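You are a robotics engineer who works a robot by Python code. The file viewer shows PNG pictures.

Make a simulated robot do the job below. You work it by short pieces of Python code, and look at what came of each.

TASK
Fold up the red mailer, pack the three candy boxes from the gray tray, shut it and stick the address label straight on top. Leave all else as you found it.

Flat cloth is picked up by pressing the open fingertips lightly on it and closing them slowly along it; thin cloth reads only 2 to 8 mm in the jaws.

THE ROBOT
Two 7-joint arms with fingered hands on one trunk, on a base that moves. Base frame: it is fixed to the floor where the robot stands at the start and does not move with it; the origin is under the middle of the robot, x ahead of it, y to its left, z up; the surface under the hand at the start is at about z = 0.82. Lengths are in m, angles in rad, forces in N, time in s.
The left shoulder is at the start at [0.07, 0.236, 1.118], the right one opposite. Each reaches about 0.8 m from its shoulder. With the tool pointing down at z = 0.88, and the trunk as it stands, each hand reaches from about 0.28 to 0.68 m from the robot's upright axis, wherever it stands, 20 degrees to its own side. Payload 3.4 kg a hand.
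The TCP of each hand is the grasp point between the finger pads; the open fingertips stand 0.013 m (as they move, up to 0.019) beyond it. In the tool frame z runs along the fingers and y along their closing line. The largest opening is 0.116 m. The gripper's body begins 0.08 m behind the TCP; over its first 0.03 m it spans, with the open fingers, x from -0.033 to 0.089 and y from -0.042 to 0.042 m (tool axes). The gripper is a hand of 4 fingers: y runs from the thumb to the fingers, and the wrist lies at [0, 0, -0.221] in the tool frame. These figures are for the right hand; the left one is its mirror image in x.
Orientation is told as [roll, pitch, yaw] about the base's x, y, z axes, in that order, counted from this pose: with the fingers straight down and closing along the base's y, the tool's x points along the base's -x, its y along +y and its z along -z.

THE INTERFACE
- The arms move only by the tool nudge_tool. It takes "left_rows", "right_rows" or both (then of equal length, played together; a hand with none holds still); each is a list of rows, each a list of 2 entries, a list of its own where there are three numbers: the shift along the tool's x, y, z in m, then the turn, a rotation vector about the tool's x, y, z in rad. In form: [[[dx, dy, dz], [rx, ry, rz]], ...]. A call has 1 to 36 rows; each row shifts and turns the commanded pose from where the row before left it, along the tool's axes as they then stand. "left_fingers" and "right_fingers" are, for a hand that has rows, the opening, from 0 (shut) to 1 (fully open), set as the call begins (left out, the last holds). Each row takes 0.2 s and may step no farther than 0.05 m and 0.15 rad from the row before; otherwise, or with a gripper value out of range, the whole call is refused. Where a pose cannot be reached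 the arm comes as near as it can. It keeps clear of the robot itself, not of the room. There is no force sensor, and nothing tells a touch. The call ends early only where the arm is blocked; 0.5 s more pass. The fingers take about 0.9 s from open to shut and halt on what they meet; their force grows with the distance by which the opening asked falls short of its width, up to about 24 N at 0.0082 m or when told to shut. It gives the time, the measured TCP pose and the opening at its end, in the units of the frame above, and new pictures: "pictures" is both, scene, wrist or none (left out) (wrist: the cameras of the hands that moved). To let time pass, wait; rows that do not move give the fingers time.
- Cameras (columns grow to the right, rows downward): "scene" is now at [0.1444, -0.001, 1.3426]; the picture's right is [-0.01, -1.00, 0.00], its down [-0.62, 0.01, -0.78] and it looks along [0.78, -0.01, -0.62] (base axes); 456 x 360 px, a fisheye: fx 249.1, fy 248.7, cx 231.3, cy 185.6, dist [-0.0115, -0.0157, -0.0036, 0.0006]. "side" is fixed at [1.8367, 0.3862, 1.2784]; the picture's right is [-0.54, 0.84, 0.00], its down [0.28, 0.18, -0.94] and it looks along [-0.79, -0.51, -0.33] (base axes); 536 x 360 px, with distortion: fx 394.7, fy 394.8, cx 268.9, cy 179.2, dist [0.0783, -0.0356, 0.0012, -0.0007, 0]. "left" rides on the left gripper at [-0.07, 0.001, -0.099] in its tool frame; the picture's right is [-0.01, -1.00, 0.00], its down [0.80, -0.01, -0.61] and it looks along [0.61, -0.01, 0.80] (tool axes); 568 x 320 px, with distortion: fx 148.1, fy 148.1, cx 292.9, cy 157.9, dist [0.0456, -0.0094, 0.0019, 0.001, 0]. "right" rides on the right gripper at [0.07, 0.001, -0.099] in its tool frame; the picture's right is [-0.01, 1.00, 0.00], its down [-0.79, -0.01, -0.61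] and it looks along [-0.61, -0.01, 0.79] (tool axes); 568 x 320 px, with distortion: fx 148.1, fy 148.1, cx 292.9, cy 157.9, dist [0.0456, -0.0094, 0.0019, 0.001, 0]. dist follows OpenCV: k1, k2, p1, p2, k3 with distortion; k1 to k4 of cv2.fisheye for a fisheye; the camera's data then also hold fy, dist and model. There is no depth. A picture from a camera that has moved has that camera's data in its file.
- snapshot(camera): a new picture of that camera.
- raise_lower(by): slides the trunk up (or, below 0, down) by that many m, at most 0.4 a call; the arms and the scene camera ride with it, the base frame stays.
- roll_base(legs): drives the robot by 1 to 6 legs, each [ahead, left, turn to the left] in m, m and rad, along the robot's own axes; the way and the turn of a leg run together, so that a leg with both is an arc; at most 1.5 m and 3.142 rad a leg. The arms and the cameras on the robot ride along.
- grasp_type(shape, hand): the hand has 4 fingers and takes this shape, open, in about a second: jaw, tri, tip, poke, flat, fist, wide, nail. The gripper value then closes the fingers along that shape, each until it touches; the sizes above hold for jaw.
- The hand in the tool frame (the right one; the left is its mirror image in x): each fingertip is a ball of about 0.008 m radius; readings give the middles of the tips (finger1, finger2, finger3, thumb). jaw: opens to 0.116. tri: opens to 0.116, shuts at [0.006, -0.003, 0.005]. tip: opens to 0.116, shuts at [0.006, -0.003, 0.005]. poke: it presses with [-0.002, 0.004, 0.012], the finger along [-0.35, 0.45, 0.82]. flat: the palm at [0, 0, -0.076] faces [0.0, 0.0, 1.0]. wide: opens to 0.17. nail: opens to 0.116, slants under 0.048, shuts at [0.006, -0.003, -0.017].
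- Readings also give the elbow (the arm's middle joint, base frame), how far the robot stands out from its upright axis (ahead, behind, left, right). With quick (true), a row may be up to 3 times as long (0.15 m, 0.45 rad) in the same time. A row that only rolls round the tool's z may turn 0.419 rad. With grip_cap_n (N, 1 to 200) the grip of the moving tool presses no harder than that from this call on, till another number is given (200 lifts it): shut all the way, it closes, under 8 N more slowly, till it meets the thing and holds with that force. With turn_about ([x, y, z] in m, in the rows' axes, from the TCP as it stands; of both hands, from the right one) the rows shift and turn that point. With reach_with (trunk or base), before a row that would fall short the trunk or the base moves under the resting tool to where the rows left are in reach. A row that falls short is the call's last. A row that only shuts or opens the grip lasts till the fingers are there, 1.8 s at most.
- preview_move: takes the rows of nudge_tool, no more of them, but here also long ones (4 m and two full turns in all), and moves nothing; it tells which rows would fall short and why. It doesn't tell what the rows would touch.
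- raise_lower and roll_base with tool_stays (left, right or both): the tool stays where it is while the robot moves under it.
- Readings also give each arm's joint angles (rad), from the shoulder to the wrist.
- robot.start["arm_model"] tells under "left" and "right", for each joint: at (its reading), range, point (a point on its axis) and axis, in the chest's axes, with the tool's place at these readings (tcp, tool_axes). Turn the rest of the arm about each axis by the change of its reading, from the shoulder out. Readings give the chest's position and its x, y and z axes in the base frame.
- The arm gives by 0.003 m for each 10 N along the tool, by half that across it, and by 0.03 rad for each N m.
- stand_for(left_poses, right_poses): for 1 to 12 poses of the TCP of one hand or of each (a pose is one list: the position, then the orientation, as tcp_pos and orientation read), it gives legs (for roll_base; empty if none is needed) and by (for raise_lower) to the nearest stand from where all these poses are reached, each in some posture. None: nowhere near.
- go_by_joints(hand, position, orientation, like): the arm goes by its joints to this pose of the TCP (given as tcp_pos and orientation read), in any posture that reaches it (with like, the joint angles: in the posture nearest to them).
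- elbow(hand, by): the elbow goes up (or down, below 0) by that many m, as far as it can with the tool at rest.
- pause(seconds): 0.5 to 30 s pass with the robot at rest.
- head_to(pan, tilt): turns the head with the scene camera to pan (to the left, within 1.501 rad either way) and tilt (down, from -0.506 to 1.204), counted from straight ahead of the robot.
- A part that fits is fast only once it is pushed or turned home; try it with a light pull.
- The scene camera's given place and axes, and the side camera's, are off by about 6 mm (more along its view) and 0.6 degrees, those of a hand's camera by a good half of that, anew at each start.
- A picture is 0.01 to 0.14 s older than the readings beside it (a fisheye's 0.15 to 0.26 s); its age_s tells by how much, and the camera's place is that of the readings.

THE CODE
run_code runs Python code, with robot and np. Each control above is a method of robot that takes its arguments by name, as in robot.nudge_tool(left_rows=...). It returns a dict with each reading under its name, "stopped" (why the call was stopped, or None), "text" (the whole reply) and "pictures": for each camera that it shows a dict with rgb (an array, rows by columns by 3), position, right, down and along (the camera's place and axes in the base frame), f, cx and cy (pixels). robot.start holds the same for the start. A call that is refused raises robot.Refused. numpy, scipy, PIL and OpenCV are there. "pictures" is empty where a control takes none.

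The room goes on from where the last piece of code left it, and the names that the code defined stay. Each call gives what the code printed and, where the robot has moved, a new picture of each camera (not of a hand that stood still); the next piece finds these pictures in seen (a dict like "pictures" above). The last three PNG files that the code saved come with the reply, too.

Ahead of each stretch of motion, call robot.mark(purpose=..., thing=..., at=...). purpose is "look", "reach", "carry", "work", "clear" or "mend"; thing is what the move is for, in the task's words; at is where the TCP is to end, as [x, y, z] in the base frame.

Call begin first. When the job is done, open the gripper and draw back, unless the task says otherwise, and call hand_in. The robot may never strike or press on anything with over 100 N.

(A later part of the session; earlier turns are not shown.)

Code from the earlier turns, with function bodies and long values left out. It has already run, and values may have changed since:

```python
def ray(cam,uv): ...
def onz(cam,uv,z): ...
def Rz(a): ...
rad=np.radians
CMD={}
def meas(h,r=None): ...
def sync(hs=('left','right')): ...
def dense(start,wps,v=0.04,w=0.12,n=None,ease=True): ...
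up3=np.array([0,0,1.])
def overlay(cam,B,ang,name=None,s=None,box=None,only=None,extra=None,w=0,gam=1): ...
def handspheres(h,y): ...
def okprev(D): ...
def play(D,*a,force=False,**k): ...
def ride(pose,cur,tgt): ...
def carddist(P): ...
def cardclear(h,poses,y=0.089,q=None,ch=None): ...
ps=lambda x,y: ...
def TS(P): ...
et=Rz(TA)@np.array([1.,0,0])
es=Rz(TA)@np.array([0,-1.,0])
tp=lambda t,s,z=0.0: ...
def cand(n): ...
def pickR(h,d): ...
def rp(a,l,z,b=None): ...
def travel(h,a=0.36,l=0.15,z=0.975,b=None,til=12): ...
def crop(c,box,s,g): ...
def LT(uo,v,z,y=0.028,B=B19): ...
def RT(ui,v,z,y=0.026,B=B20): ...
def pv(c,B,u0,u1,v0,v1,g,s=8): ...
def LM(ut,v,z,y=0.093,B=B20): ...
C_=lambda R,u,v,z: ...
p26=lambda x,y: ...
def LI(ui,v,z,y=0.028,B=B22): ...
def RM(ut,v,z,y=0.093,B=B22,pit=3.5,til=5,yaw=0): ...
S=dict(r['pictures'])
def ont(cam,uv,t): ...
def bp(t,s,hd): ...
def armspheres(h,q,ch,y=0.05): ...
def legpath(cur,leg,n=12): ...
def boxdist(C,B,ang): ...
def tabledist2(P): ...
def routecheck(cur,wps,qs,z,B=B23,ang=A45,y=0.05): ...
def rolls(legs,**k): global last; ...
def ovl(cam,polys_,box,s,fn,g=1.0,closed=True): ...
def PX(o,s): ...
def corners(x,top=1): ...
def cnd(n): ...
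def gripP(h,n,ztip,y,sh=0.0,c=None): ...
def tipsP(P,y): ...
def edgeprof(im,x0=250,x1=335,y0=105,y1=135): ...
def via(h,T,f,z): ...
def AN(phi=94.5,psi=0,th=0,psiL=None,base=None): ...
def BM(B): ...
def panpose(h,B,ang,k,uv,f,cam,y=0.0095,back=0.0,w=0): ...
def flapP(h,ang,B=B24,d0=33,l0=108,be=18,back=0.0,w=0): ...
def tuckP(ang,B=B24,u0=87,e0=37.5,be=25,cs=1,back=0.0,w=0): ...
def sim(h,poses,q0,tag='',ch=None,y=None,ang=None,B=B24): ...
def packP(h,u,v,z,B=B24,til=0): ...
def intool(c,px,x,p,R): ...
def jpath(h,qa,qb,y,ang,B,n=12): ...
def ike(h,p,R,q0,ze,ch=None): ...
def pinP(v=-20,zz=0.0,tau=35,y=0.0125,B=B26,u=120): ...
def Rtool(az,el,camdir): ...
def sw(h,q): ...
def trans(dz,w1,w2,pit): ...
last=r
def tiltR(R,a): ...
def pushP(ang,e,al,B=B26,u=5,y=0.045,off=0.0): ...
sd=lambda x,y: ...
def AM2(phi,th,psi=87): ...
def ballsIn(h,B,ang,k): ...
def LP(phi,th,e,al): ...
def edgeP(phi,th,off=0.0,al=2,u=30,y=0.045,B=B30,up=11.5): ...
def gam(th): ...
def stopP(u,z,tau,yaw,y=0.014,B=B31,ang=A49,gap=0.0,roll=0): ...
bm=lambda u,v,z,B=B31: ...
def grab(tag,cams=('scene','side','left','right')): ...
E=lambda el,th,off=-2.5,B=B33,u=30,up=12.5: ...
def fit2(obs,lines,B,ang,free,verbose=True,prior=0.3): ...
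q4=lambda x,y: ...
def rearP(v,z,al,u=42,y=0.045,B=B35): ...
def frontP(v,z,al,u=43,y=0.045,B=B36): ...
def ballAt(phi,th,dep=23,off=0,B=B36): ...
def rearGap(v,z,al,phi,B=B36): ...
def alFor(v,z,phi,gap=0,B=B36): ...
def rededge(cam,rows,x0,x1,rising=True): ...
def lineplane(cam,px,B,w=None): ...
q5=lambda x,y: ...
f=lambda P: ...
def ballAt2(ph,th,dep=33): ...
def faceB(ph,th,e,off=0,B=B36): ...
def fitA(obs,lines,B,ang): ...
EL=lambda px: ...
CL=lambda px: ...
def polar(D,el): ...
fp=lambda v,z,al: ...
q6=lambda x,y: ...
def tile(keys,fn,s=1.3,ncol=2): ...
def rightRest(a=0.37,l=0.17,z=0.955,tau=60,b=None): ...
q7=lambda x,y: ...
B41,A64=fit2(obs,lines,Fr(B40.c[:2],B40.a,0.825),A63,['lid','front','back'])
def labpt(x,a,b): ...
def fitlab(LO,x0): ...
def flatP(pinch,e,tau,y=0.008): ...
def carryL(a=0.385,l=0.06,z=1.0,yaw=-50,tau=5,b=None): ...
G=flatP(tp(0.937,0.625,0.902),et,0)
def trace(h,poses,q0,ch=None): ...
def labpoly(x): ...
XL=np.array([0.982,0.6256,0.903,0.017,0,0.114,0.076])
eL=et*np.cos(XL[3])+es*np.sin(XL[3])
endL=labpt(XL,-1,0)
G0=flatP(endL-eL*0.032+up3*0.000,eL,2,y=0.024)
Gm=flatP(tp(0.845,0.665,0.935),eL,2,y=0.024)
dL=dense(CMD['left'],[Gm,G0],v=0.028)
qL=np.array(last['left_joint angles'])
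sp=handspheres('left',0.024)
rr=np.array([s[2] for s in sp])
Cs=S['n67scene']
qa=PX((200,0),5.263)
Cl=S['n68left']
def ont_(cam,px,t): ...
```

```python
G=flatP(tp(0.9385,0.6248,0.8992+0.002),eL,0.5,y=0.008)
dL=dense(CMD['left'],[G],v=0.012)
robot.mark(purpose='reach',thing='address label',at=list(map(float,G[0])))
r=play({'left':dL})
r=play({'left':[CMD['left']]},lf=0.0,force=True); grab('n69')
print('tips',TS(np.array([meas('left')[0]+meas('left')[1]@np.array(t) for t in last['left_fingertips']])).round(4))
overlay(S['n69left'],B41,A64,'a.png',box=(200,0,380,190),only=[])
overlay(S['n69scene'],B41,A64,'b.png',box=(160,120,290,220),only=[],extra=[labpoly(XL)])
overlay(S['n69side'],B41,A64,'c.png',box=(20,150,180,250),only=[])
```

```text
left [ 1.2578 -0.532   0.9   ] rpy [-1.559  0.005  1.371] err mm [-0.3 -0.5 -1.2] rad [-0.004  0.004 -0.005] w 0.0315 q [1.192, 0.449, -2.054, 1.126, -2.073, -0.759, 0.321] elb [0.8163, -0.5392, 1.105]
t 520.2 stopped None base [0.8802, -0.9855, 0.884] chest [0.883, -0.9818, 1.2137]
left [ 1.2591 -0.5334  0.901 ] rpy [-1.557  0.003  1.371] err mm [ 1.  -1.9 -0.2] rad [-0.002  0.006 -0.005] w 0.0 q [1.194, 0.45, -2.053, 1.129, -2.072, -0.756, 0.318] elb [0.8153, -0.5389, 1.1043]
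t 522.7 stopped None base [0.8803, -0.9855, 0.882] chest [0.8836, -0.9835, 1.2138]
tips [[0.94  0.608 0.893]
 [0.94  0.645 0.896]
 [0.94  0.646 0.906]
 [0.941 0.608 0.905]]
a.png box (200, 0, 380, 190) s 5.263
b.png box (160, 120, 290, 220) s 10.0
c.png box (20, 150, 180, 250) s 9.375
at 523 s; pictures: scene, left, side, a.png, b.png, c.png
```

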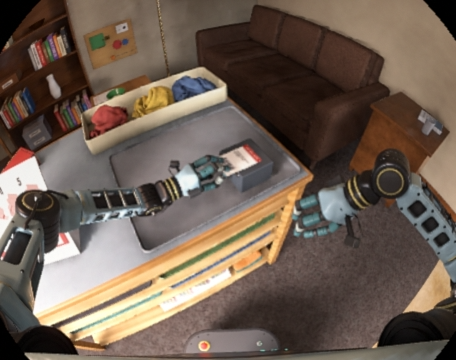

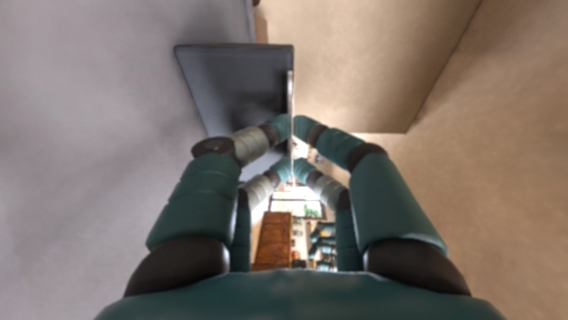

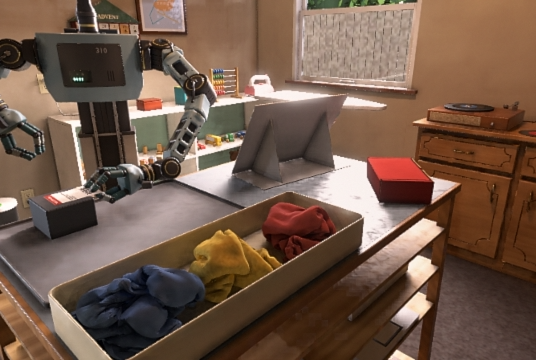

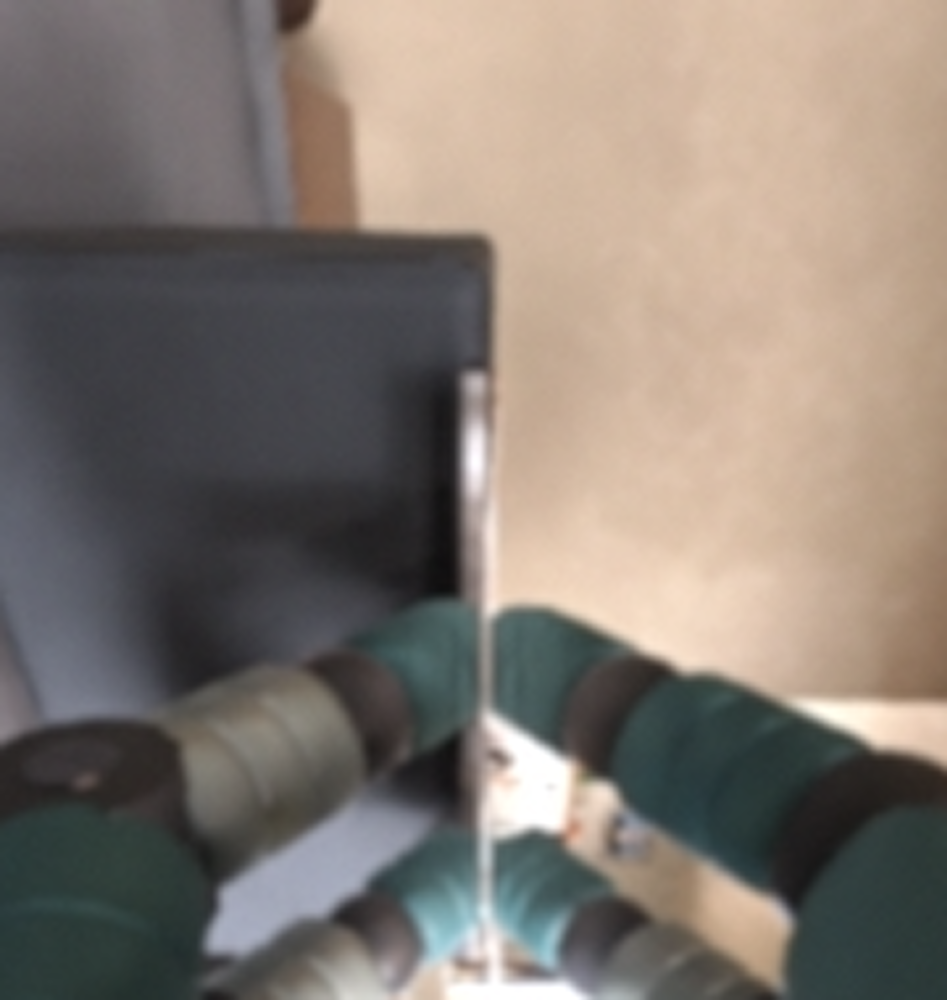

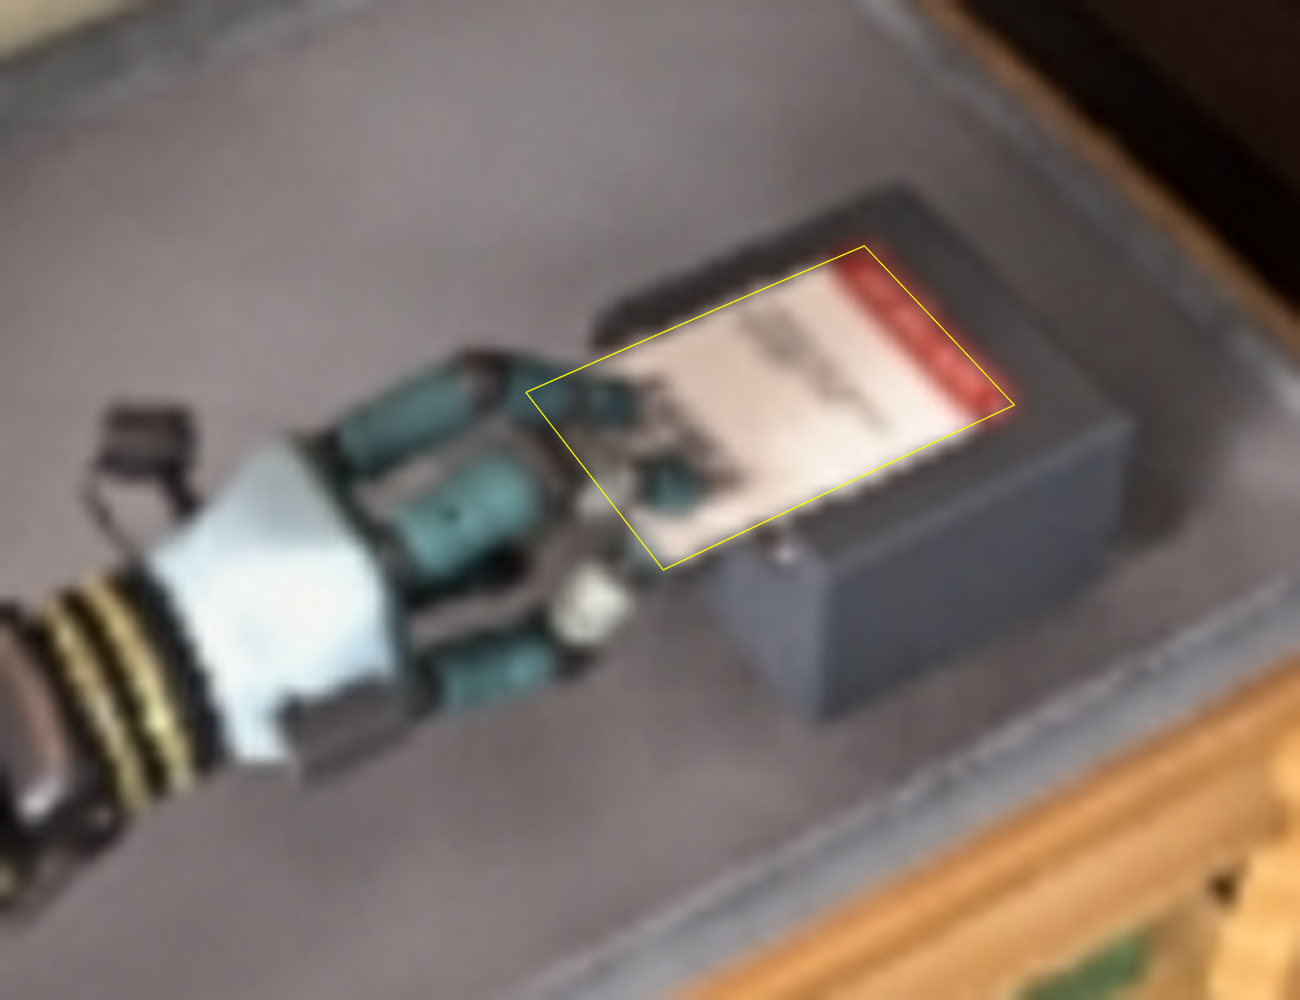

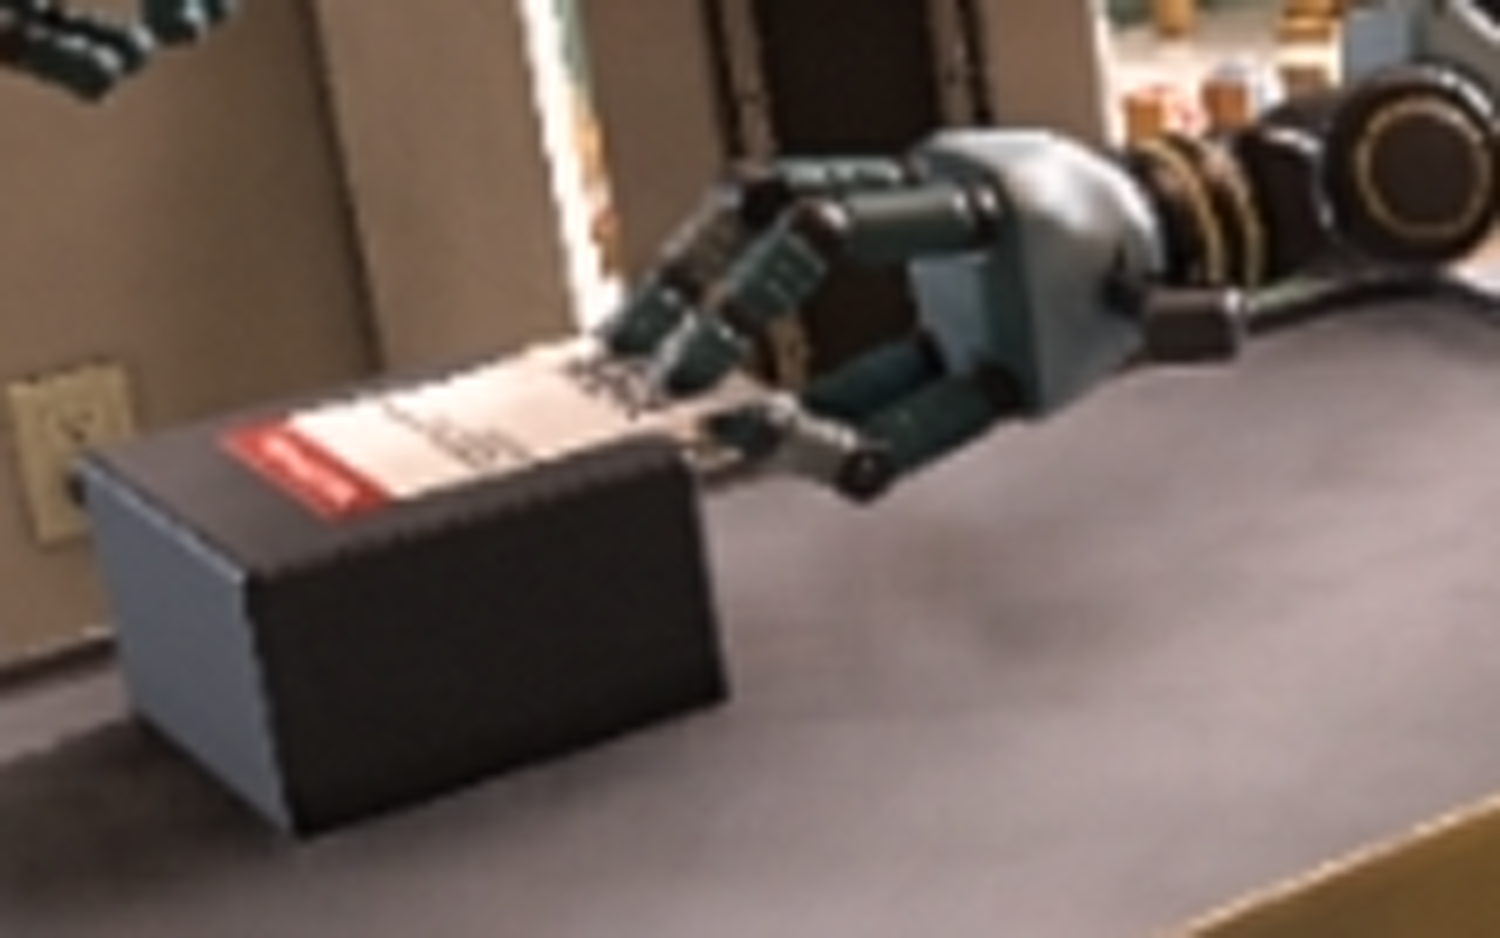

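```python
p0,R0=CMD['left']
W=[(p0+up3*0.006-eL*0.001,R0),(p0+up3*0.022-eL*0.012,R0)]
dL=dense(CMD['left'],W,v=0.005)
robot.mark(purpose='carry',thing='address label',at=list(map(float,bm(18,-40,100,B41))))
r=play({'left':dL}); grab('n70')
overlay(S['n70left'],B41,A64,'a.png',box=(200,0,380,190),only=[])
overlay(S['n70scene'],B41,A64,'b.png',box=(160,120,290,220),only=[],extra=[labpoly(XL)])
overlay(S['n70side'],B41,A64,'c.png',box=(20,150,180,250),only=[])
```

```text
left [ 1.2453 -0.5297  0.9237] rpy [-1.559 -0.004  1.373] err mm [-1.  -0.5  0.5] rad [ 0.005  0.002 -0.003] w 0.0 q [1.241, 0.539, -2.044, 1.262, -2.066, -0.716, 0.284] elb [0.7992, -0.5271, 1.1187]
t 524.9 stopped None base [0.8802, -0.9855, 0.884] chest [0.8831, -0.9833, 1.2138]
a.png box (200, 0, 380, 190) s 5.263
b.png box (160, 120, 290, 220) s 10.0
c.png box (20, 150, 180, 250) s 9.375
at 525 s; pictures: scene, left, side, a.png, b.png, c.png
```

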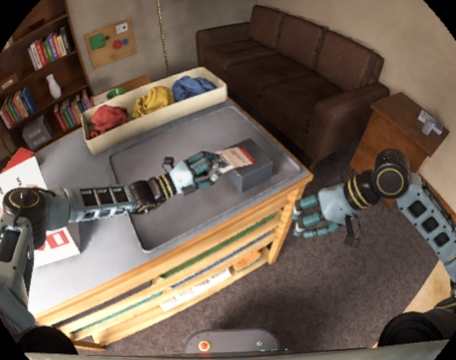

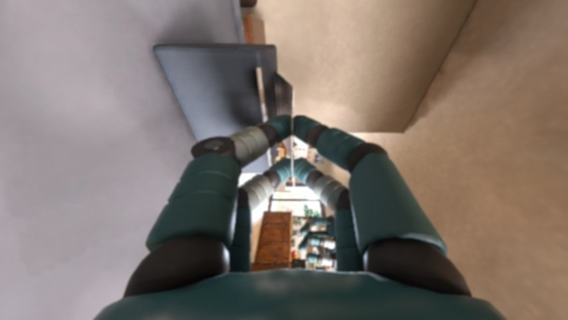

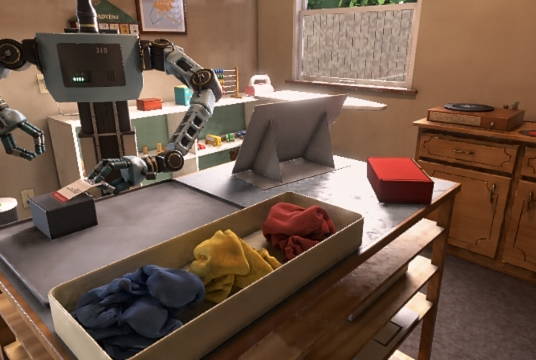

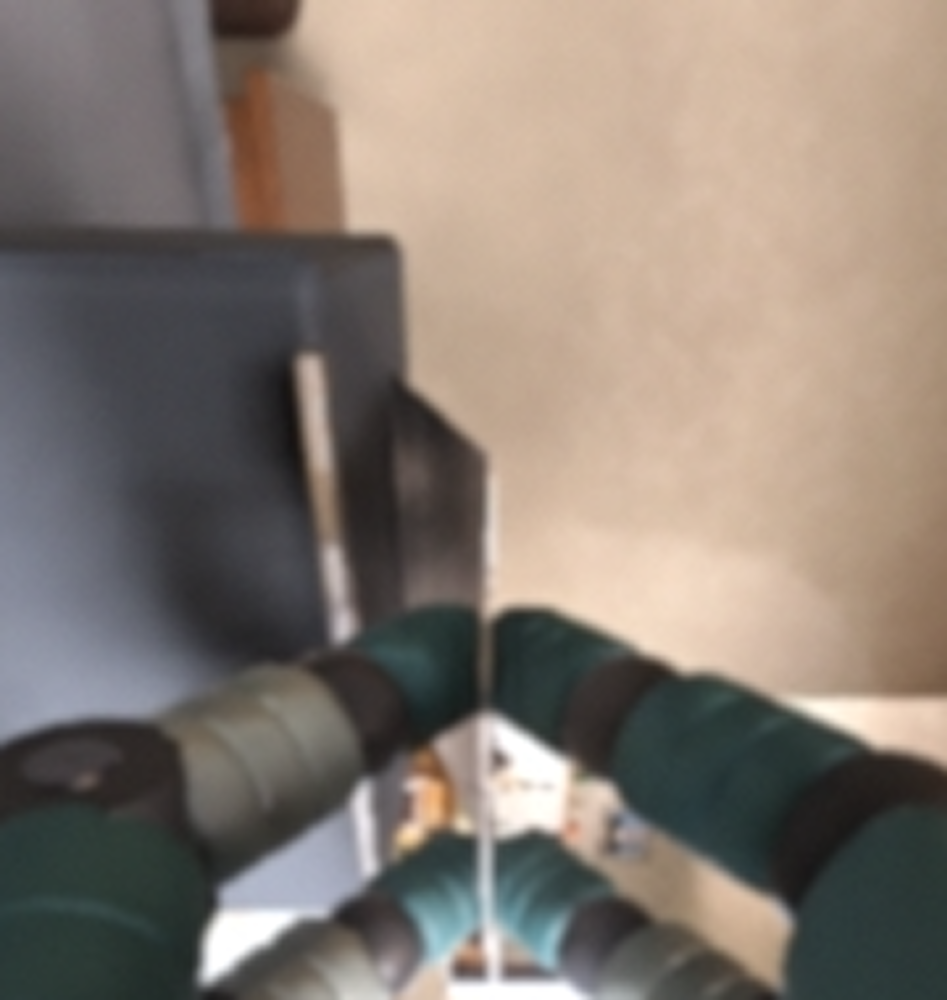

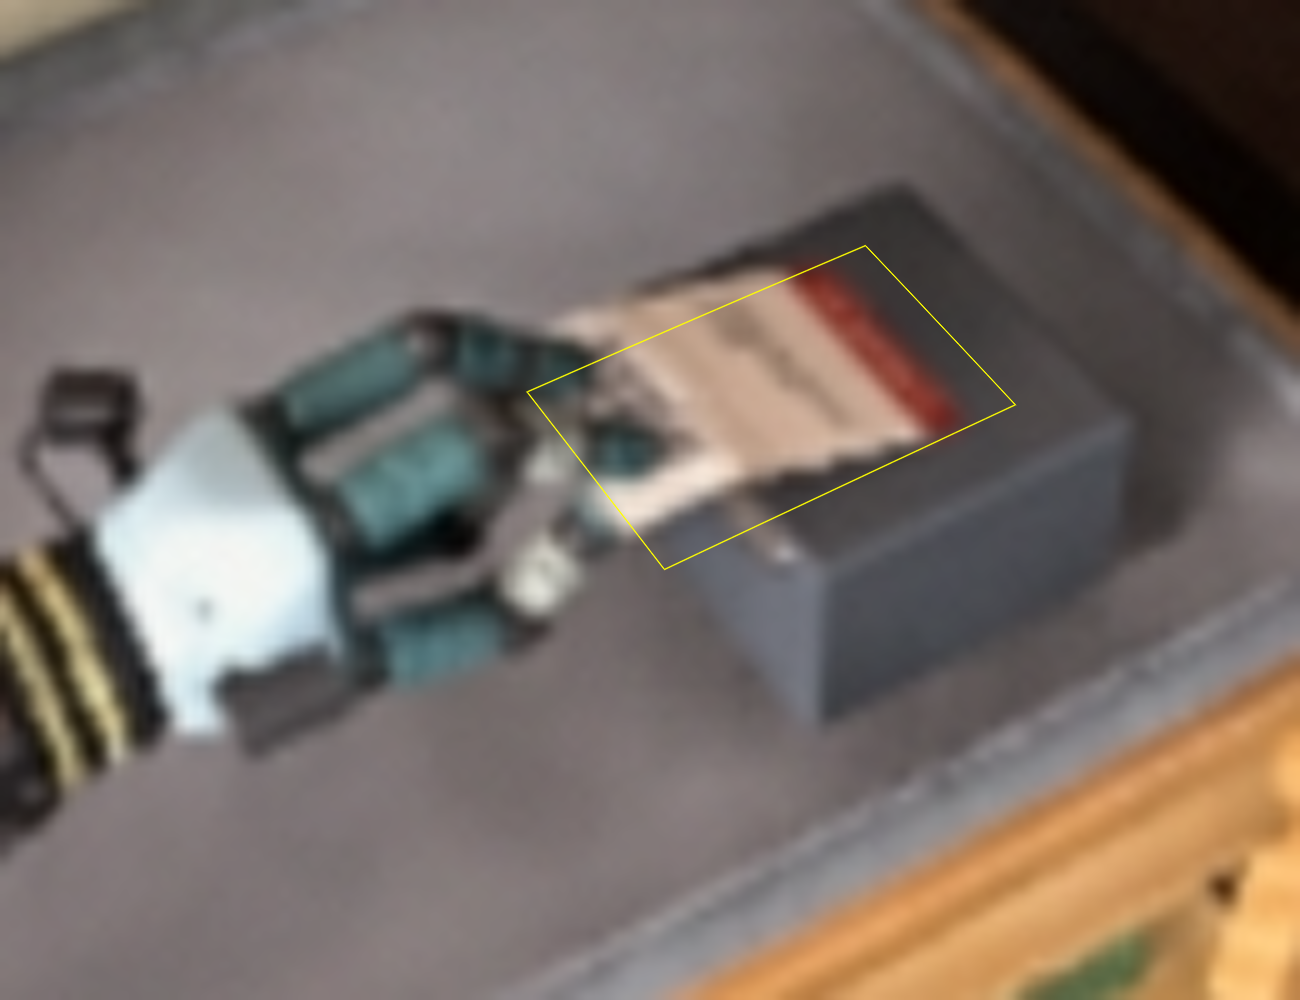

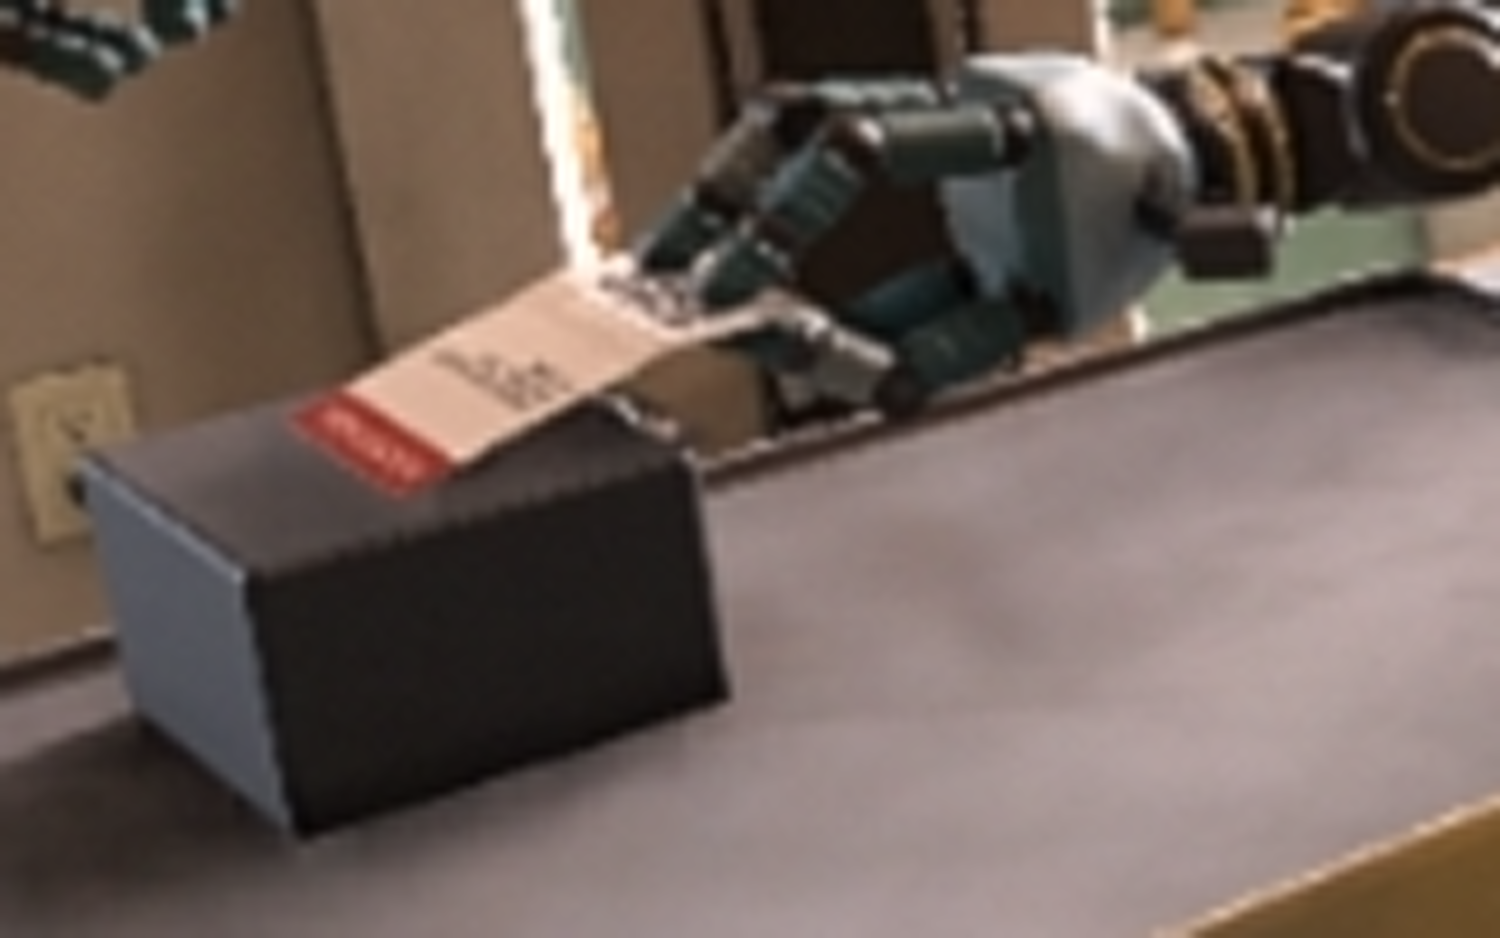

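```python
p0,R0=CMD['left']; CL_=carryL(0.385,0.075,0.99,-62,0)
W=[(p0+up3*0.045-eL*0.025,R0),(tp(0.86,0.67,0.99),R0),CL_]
dL=dense(CMD['left'],W,v=0.025); trace('left',dL,np.array(last['left_joint angles']))
r=play({'left':dL}); grab('n71')
overlay(S['n71left'],B41,A64,'a.png',box=(170,0,380,200),only=[],gam=0.7)
overlay(S['n71scene'],B41,A64,'b.png',box=(130,130,290,270),only=[])
overlay(S['n71side'],B41,A64,'c.png',box=(60,90,220,190),only=[])
```

```text
end q [ 1.27  1.29 -2.12  2.23 -2.08 -0.57 -0.13] min|q6| 0.54 maxstep 0.13 max q4 2.23 err 0.0000 rows 12
left [ 1.0627 -0.6398  0.99  ] rpy [-1.565  0.     1.371] err mm [-0.7 -0.2  0. ] rad [ 0.001  0.006 -0.002] w 0.0 q [1.299, 1.283, -2.161, 2.234, -2.063, -0.576, -0.148] elb [0.603, -0.5509, 1.1704]
t 528.1 stopped None base [0.8802, -0.9855, 0.884] chest [0.8818, -0.9841, 1.2142]
a.png box (170, 0, 380, 200) s 5.0
b.png box (130, 130, 290, 270) s 7.143
c.png box (60, 90, 220, 190) s 9.375
at 528 s; pictures: scene, left, side, a.png, b.png, c.png
```

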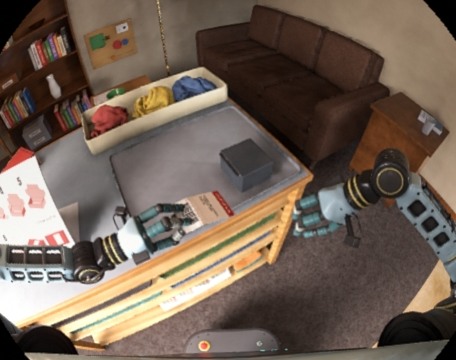

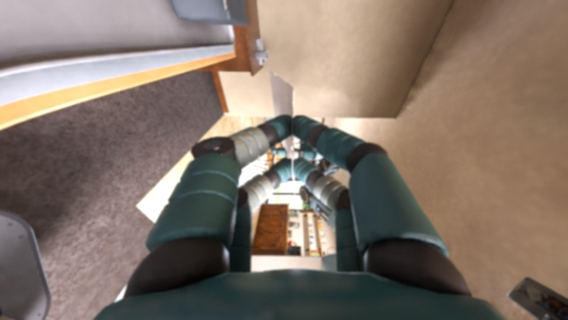

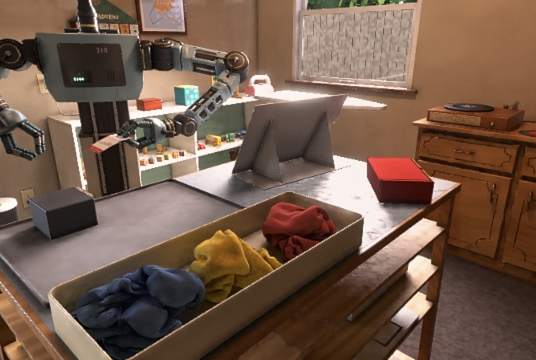

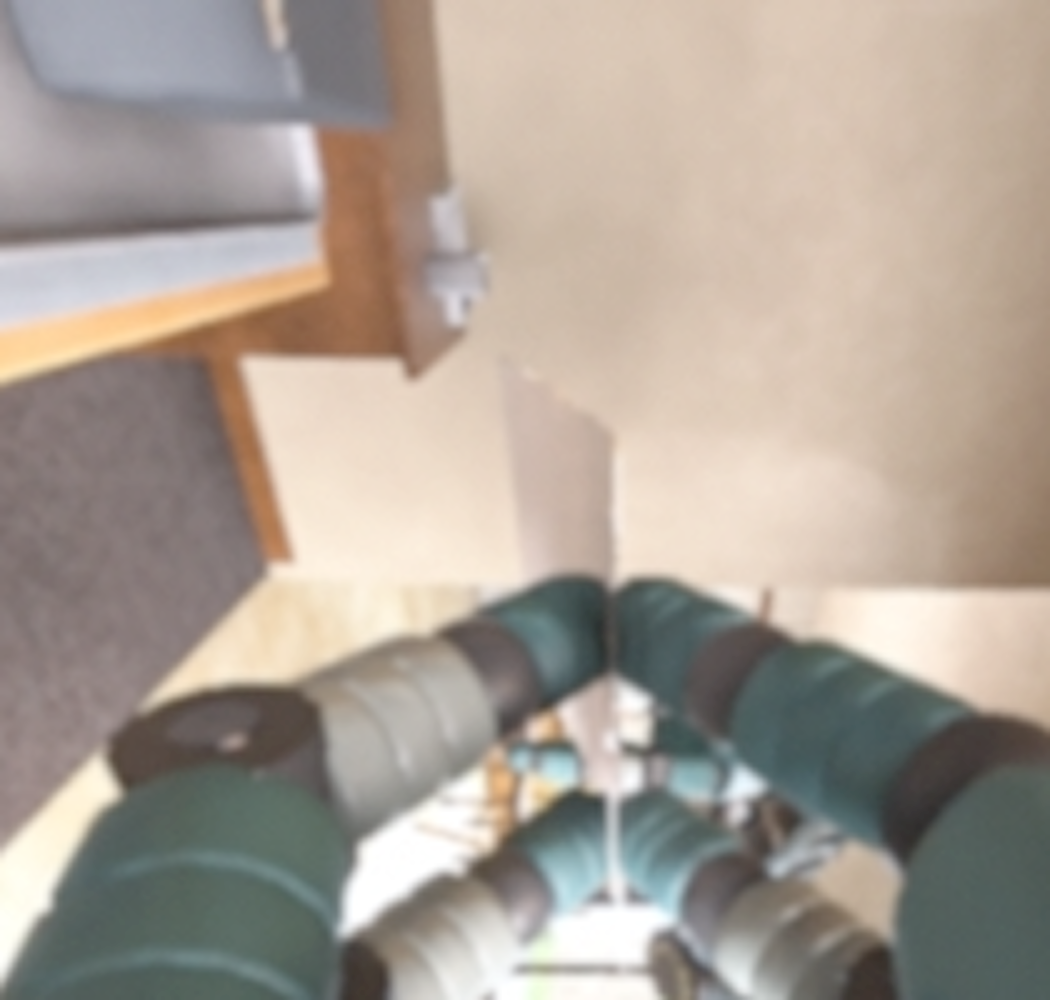

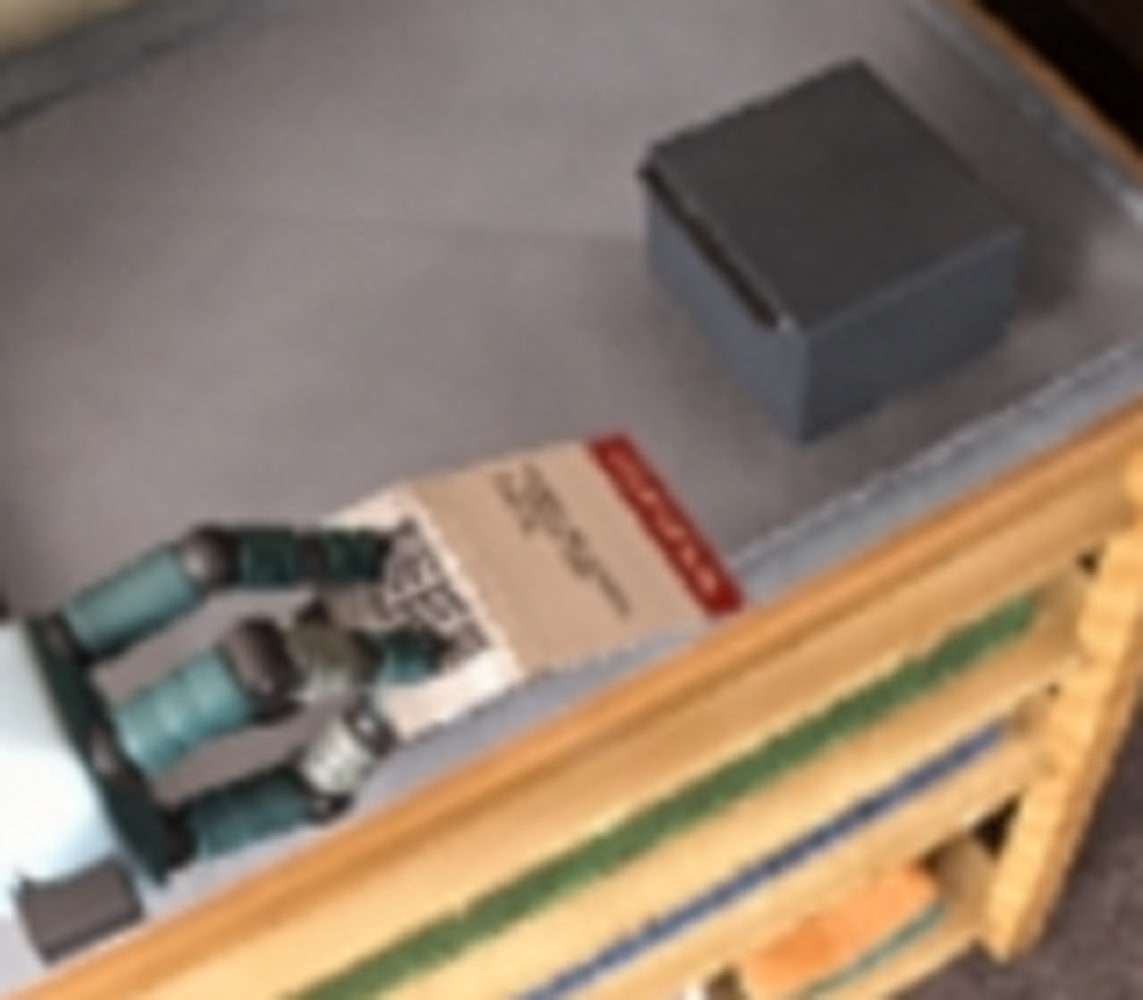

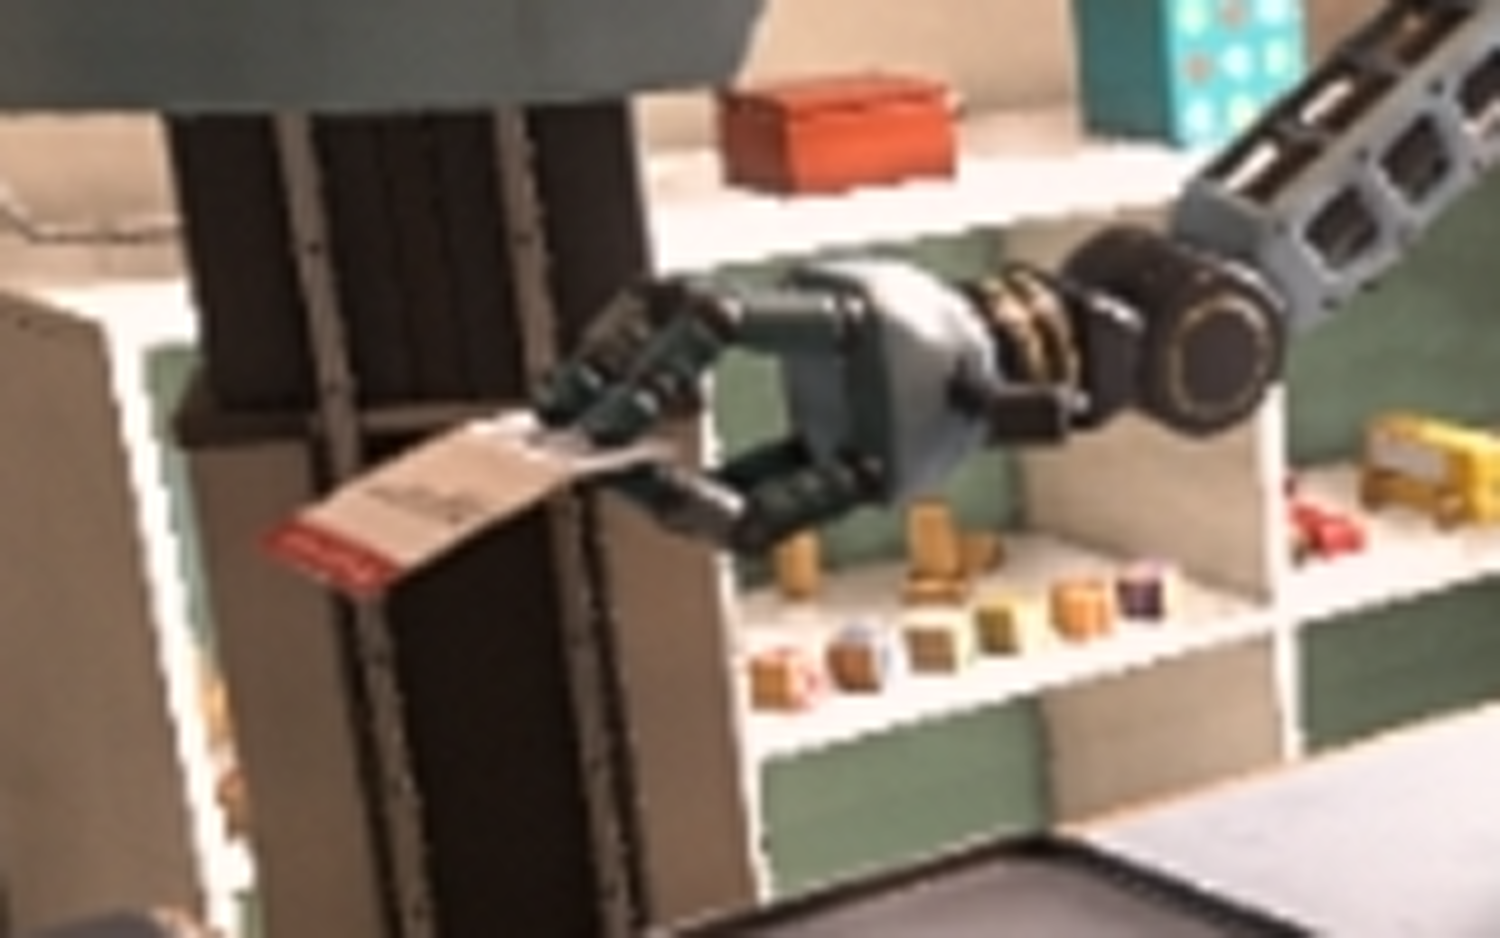

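```python
b1=list(last['robot x, y, heading']); qC=np.array(last['left_joint angles']); qR=np.array(last['right_joint angles']); zc=last['chest position'][2]
def labelPts(P,d1=17,d2=22,grip=0.0145,seg=0.0387,w=0.038):
    p,R=P; o=p+R[:,2]*0.003; dn=R[:,1] if R[2,1]<0 else -R[:,1]; f=R[:,2]
    c=[o-f*grip,o+f*(seg-grip)]
    for d in (d1,d2): c.append(c[-1]+seg*(f*np.cos(rad(d))+dn*np.sin(rad(d))))
    return np.array([x+R[:,0]*w for x in c]+[x-R[:,0]*w for x in c[::-1]])
WPb=[bp(0.02,1.20,rad(58)),bp(-0.475,0.72,rad(-5)),bp(-0.48,0.06,rad(-24)),(0.332,0.535,-1.075)]
legs=routecheck(b1,WPb,{'left':qC,'right':qR},zc,B=B41,ang=A64,y=0.01)
cur=b1; foot=tp(-0.78,1.04)[:2]
for L,w in zip(legs,WPb):
    o=[]
    for b in legpath(cur,L):
        LP=labelPts(ride(CMD['left'],b1,b)); loc=Rz(-b[2])[:2,:2]@(foot-np.array(b[:2]))
        o.append([carddist(LP).min(),boxdist(LP,B41,A64).min(),np.hypot(max(abs(loc[0])-0.25,0),max(abs(loc[1])-0.27,0))])
    print('label-card, label-box, board foot',np.min(o,0).round(3)); cur=w
ovl(S['n71scene'],[labelPts(meas('left'))],(150,170,260,250),10,'a.png'); ovl(S['n71left'],[labelPts(meas('left'))],(230,50,350,190),7,'b.png');
```

```text
[-0.32  0.54  0.13] card, box, table, min t arms, min t base [ 0.124  0.462  0.078 -0.436 -0.286]
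[-0.12  0.72 -1.1 ] card, box, table, min t arms, min t base [ 0.136  0.328  0.157 -0.519 -0.737]
[-0.05  0.66 -0.33] card, box, table, min t arms, min t base [ 0.139  0.152  0.218 -0.538 -0.767]
[ 0.09  0.45 -0.66] card, box, table, min t arms, min t base [ 0.228  0.084  0.075 -0.564 -0.748]
label-card, label-box, board foot [0.16  0.515 0.532]
label-card, label-box, board foot [0.164 0.402 0.085]
label-card, label-box, board foot [0.094 0.114 0.11 ]
label-card, label-box, board foot [0.291 0.071 0.792]
at 528 s; pictures: a.png, b.png
```

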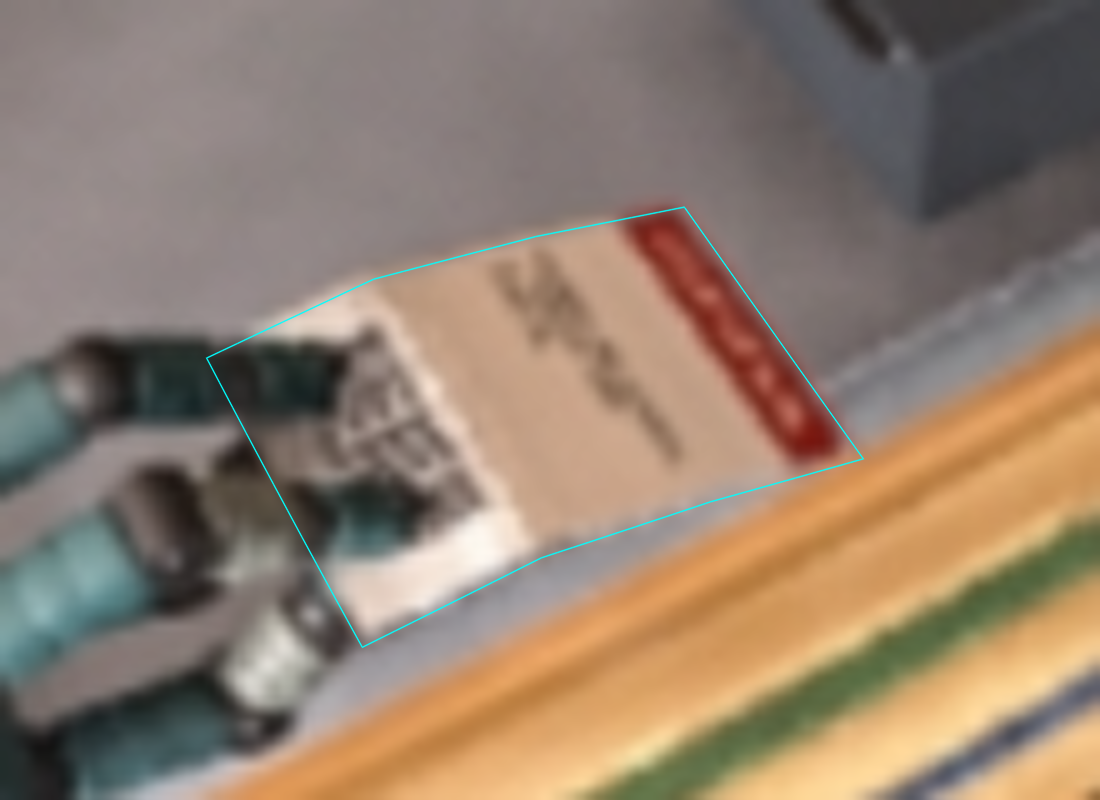

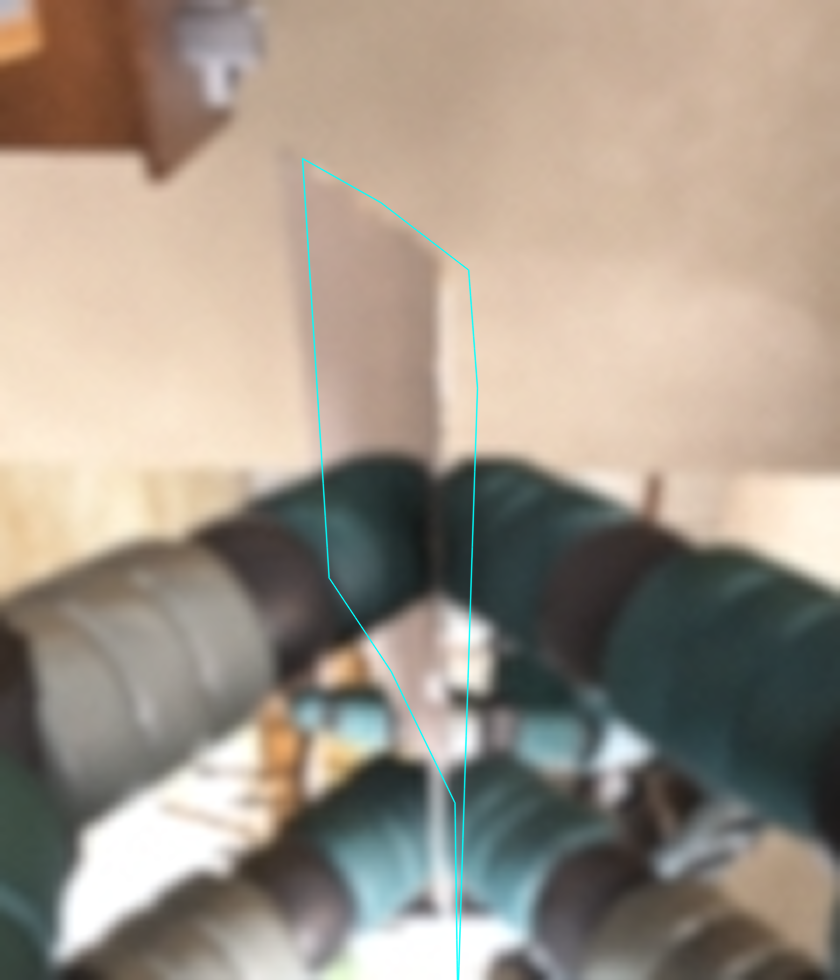

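```python
WPb=[bp(0.02,1.20,rad(58)),bp(-0.46,0.72,rad(-5)),bp(-0.47,0.06,rad(-23)),(0.332,0.537,-1.075)]
legs=routecheck(b1,WPb,{'left':qC,'right':qR},zc,B=B41,ang=A64,y=0.01)
robot.mark(purpose='carry',thing='address label',at=list(map(float,bm(18,-33,92,B41))))
rolls(legs); sync(); grab('n72')
overlay(S['n72scene'],B41,A64,'a.png',box=(140,150,290,270),only=['lid','front'],extra=[labelPts(meas('left'))])
overlay(S['n72left'],B41,A64,'b.png',box=(0,0,380,200),only=['lid','front'],extra=[labelPts(meas('left'))])
overlay(S['n72right'],B41,A64,'c.png',only=['lid','front','oR'],gam=0.7)
```

```text
[-0.32  0.54  0.13] card, box, table, min t arms, min t base [ 0.124  0.462  0.078 -0.436 -0.286]
[-0.1   0.71 -1.1 ] card, box, table, min t arms, min t base [ 0.121  0.317  0.154 -0.512 -0.722]
[-0.05  0.66 -0.31] card, box, table, min t arms, min t base [ 0.125  0.143  0.209 -0.519 -0.753]
[ 0.09  0.44 -0.67] card, box, table, min t arms, min t base [ 0.215  0.085  0.076 -0.555 -0.736]
left [0.5941 0.2433 0.9896] rpy [-1.572  0.    -0.588] err mm [-1.4  0.3 -0.4] rad [-0.001  0.001 -0.001] w 0.0 q [1.292, 1.278, -2.159, 2.227, -2.063, -0.59, -0.154] elb [0.8516, 0.6328, 1.1676]
right [0.3714 0.1382 0.9553] rpy [ 0.525 -0.089 -1.119] err mm [-2.4 -1.6 -0.9] rad [ 0.    -0.001  0.   ] w 0.0131 q [0.157, 1.063, -0.279, 2.314, 1.414, -1.382, -0.744] elb [-0.0136, 0.2135, 1.0738]
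t 541.4 stopped None base [0.345, 0.5437, -1.076] chest [0.3445, 0.5424, 1.2147]
t,s [-0.154 -0.272  0.   ] hd -61.65025875607658
a.png box (140, 150, 290, 270) s 8.333
b.png box (0, 0, 380, 200) s 3.947
c.png box (277, 93, 414, 215) s 8.197
at 541 s; pictures: scene, right, left, side, a.png, b.png, c.png
```

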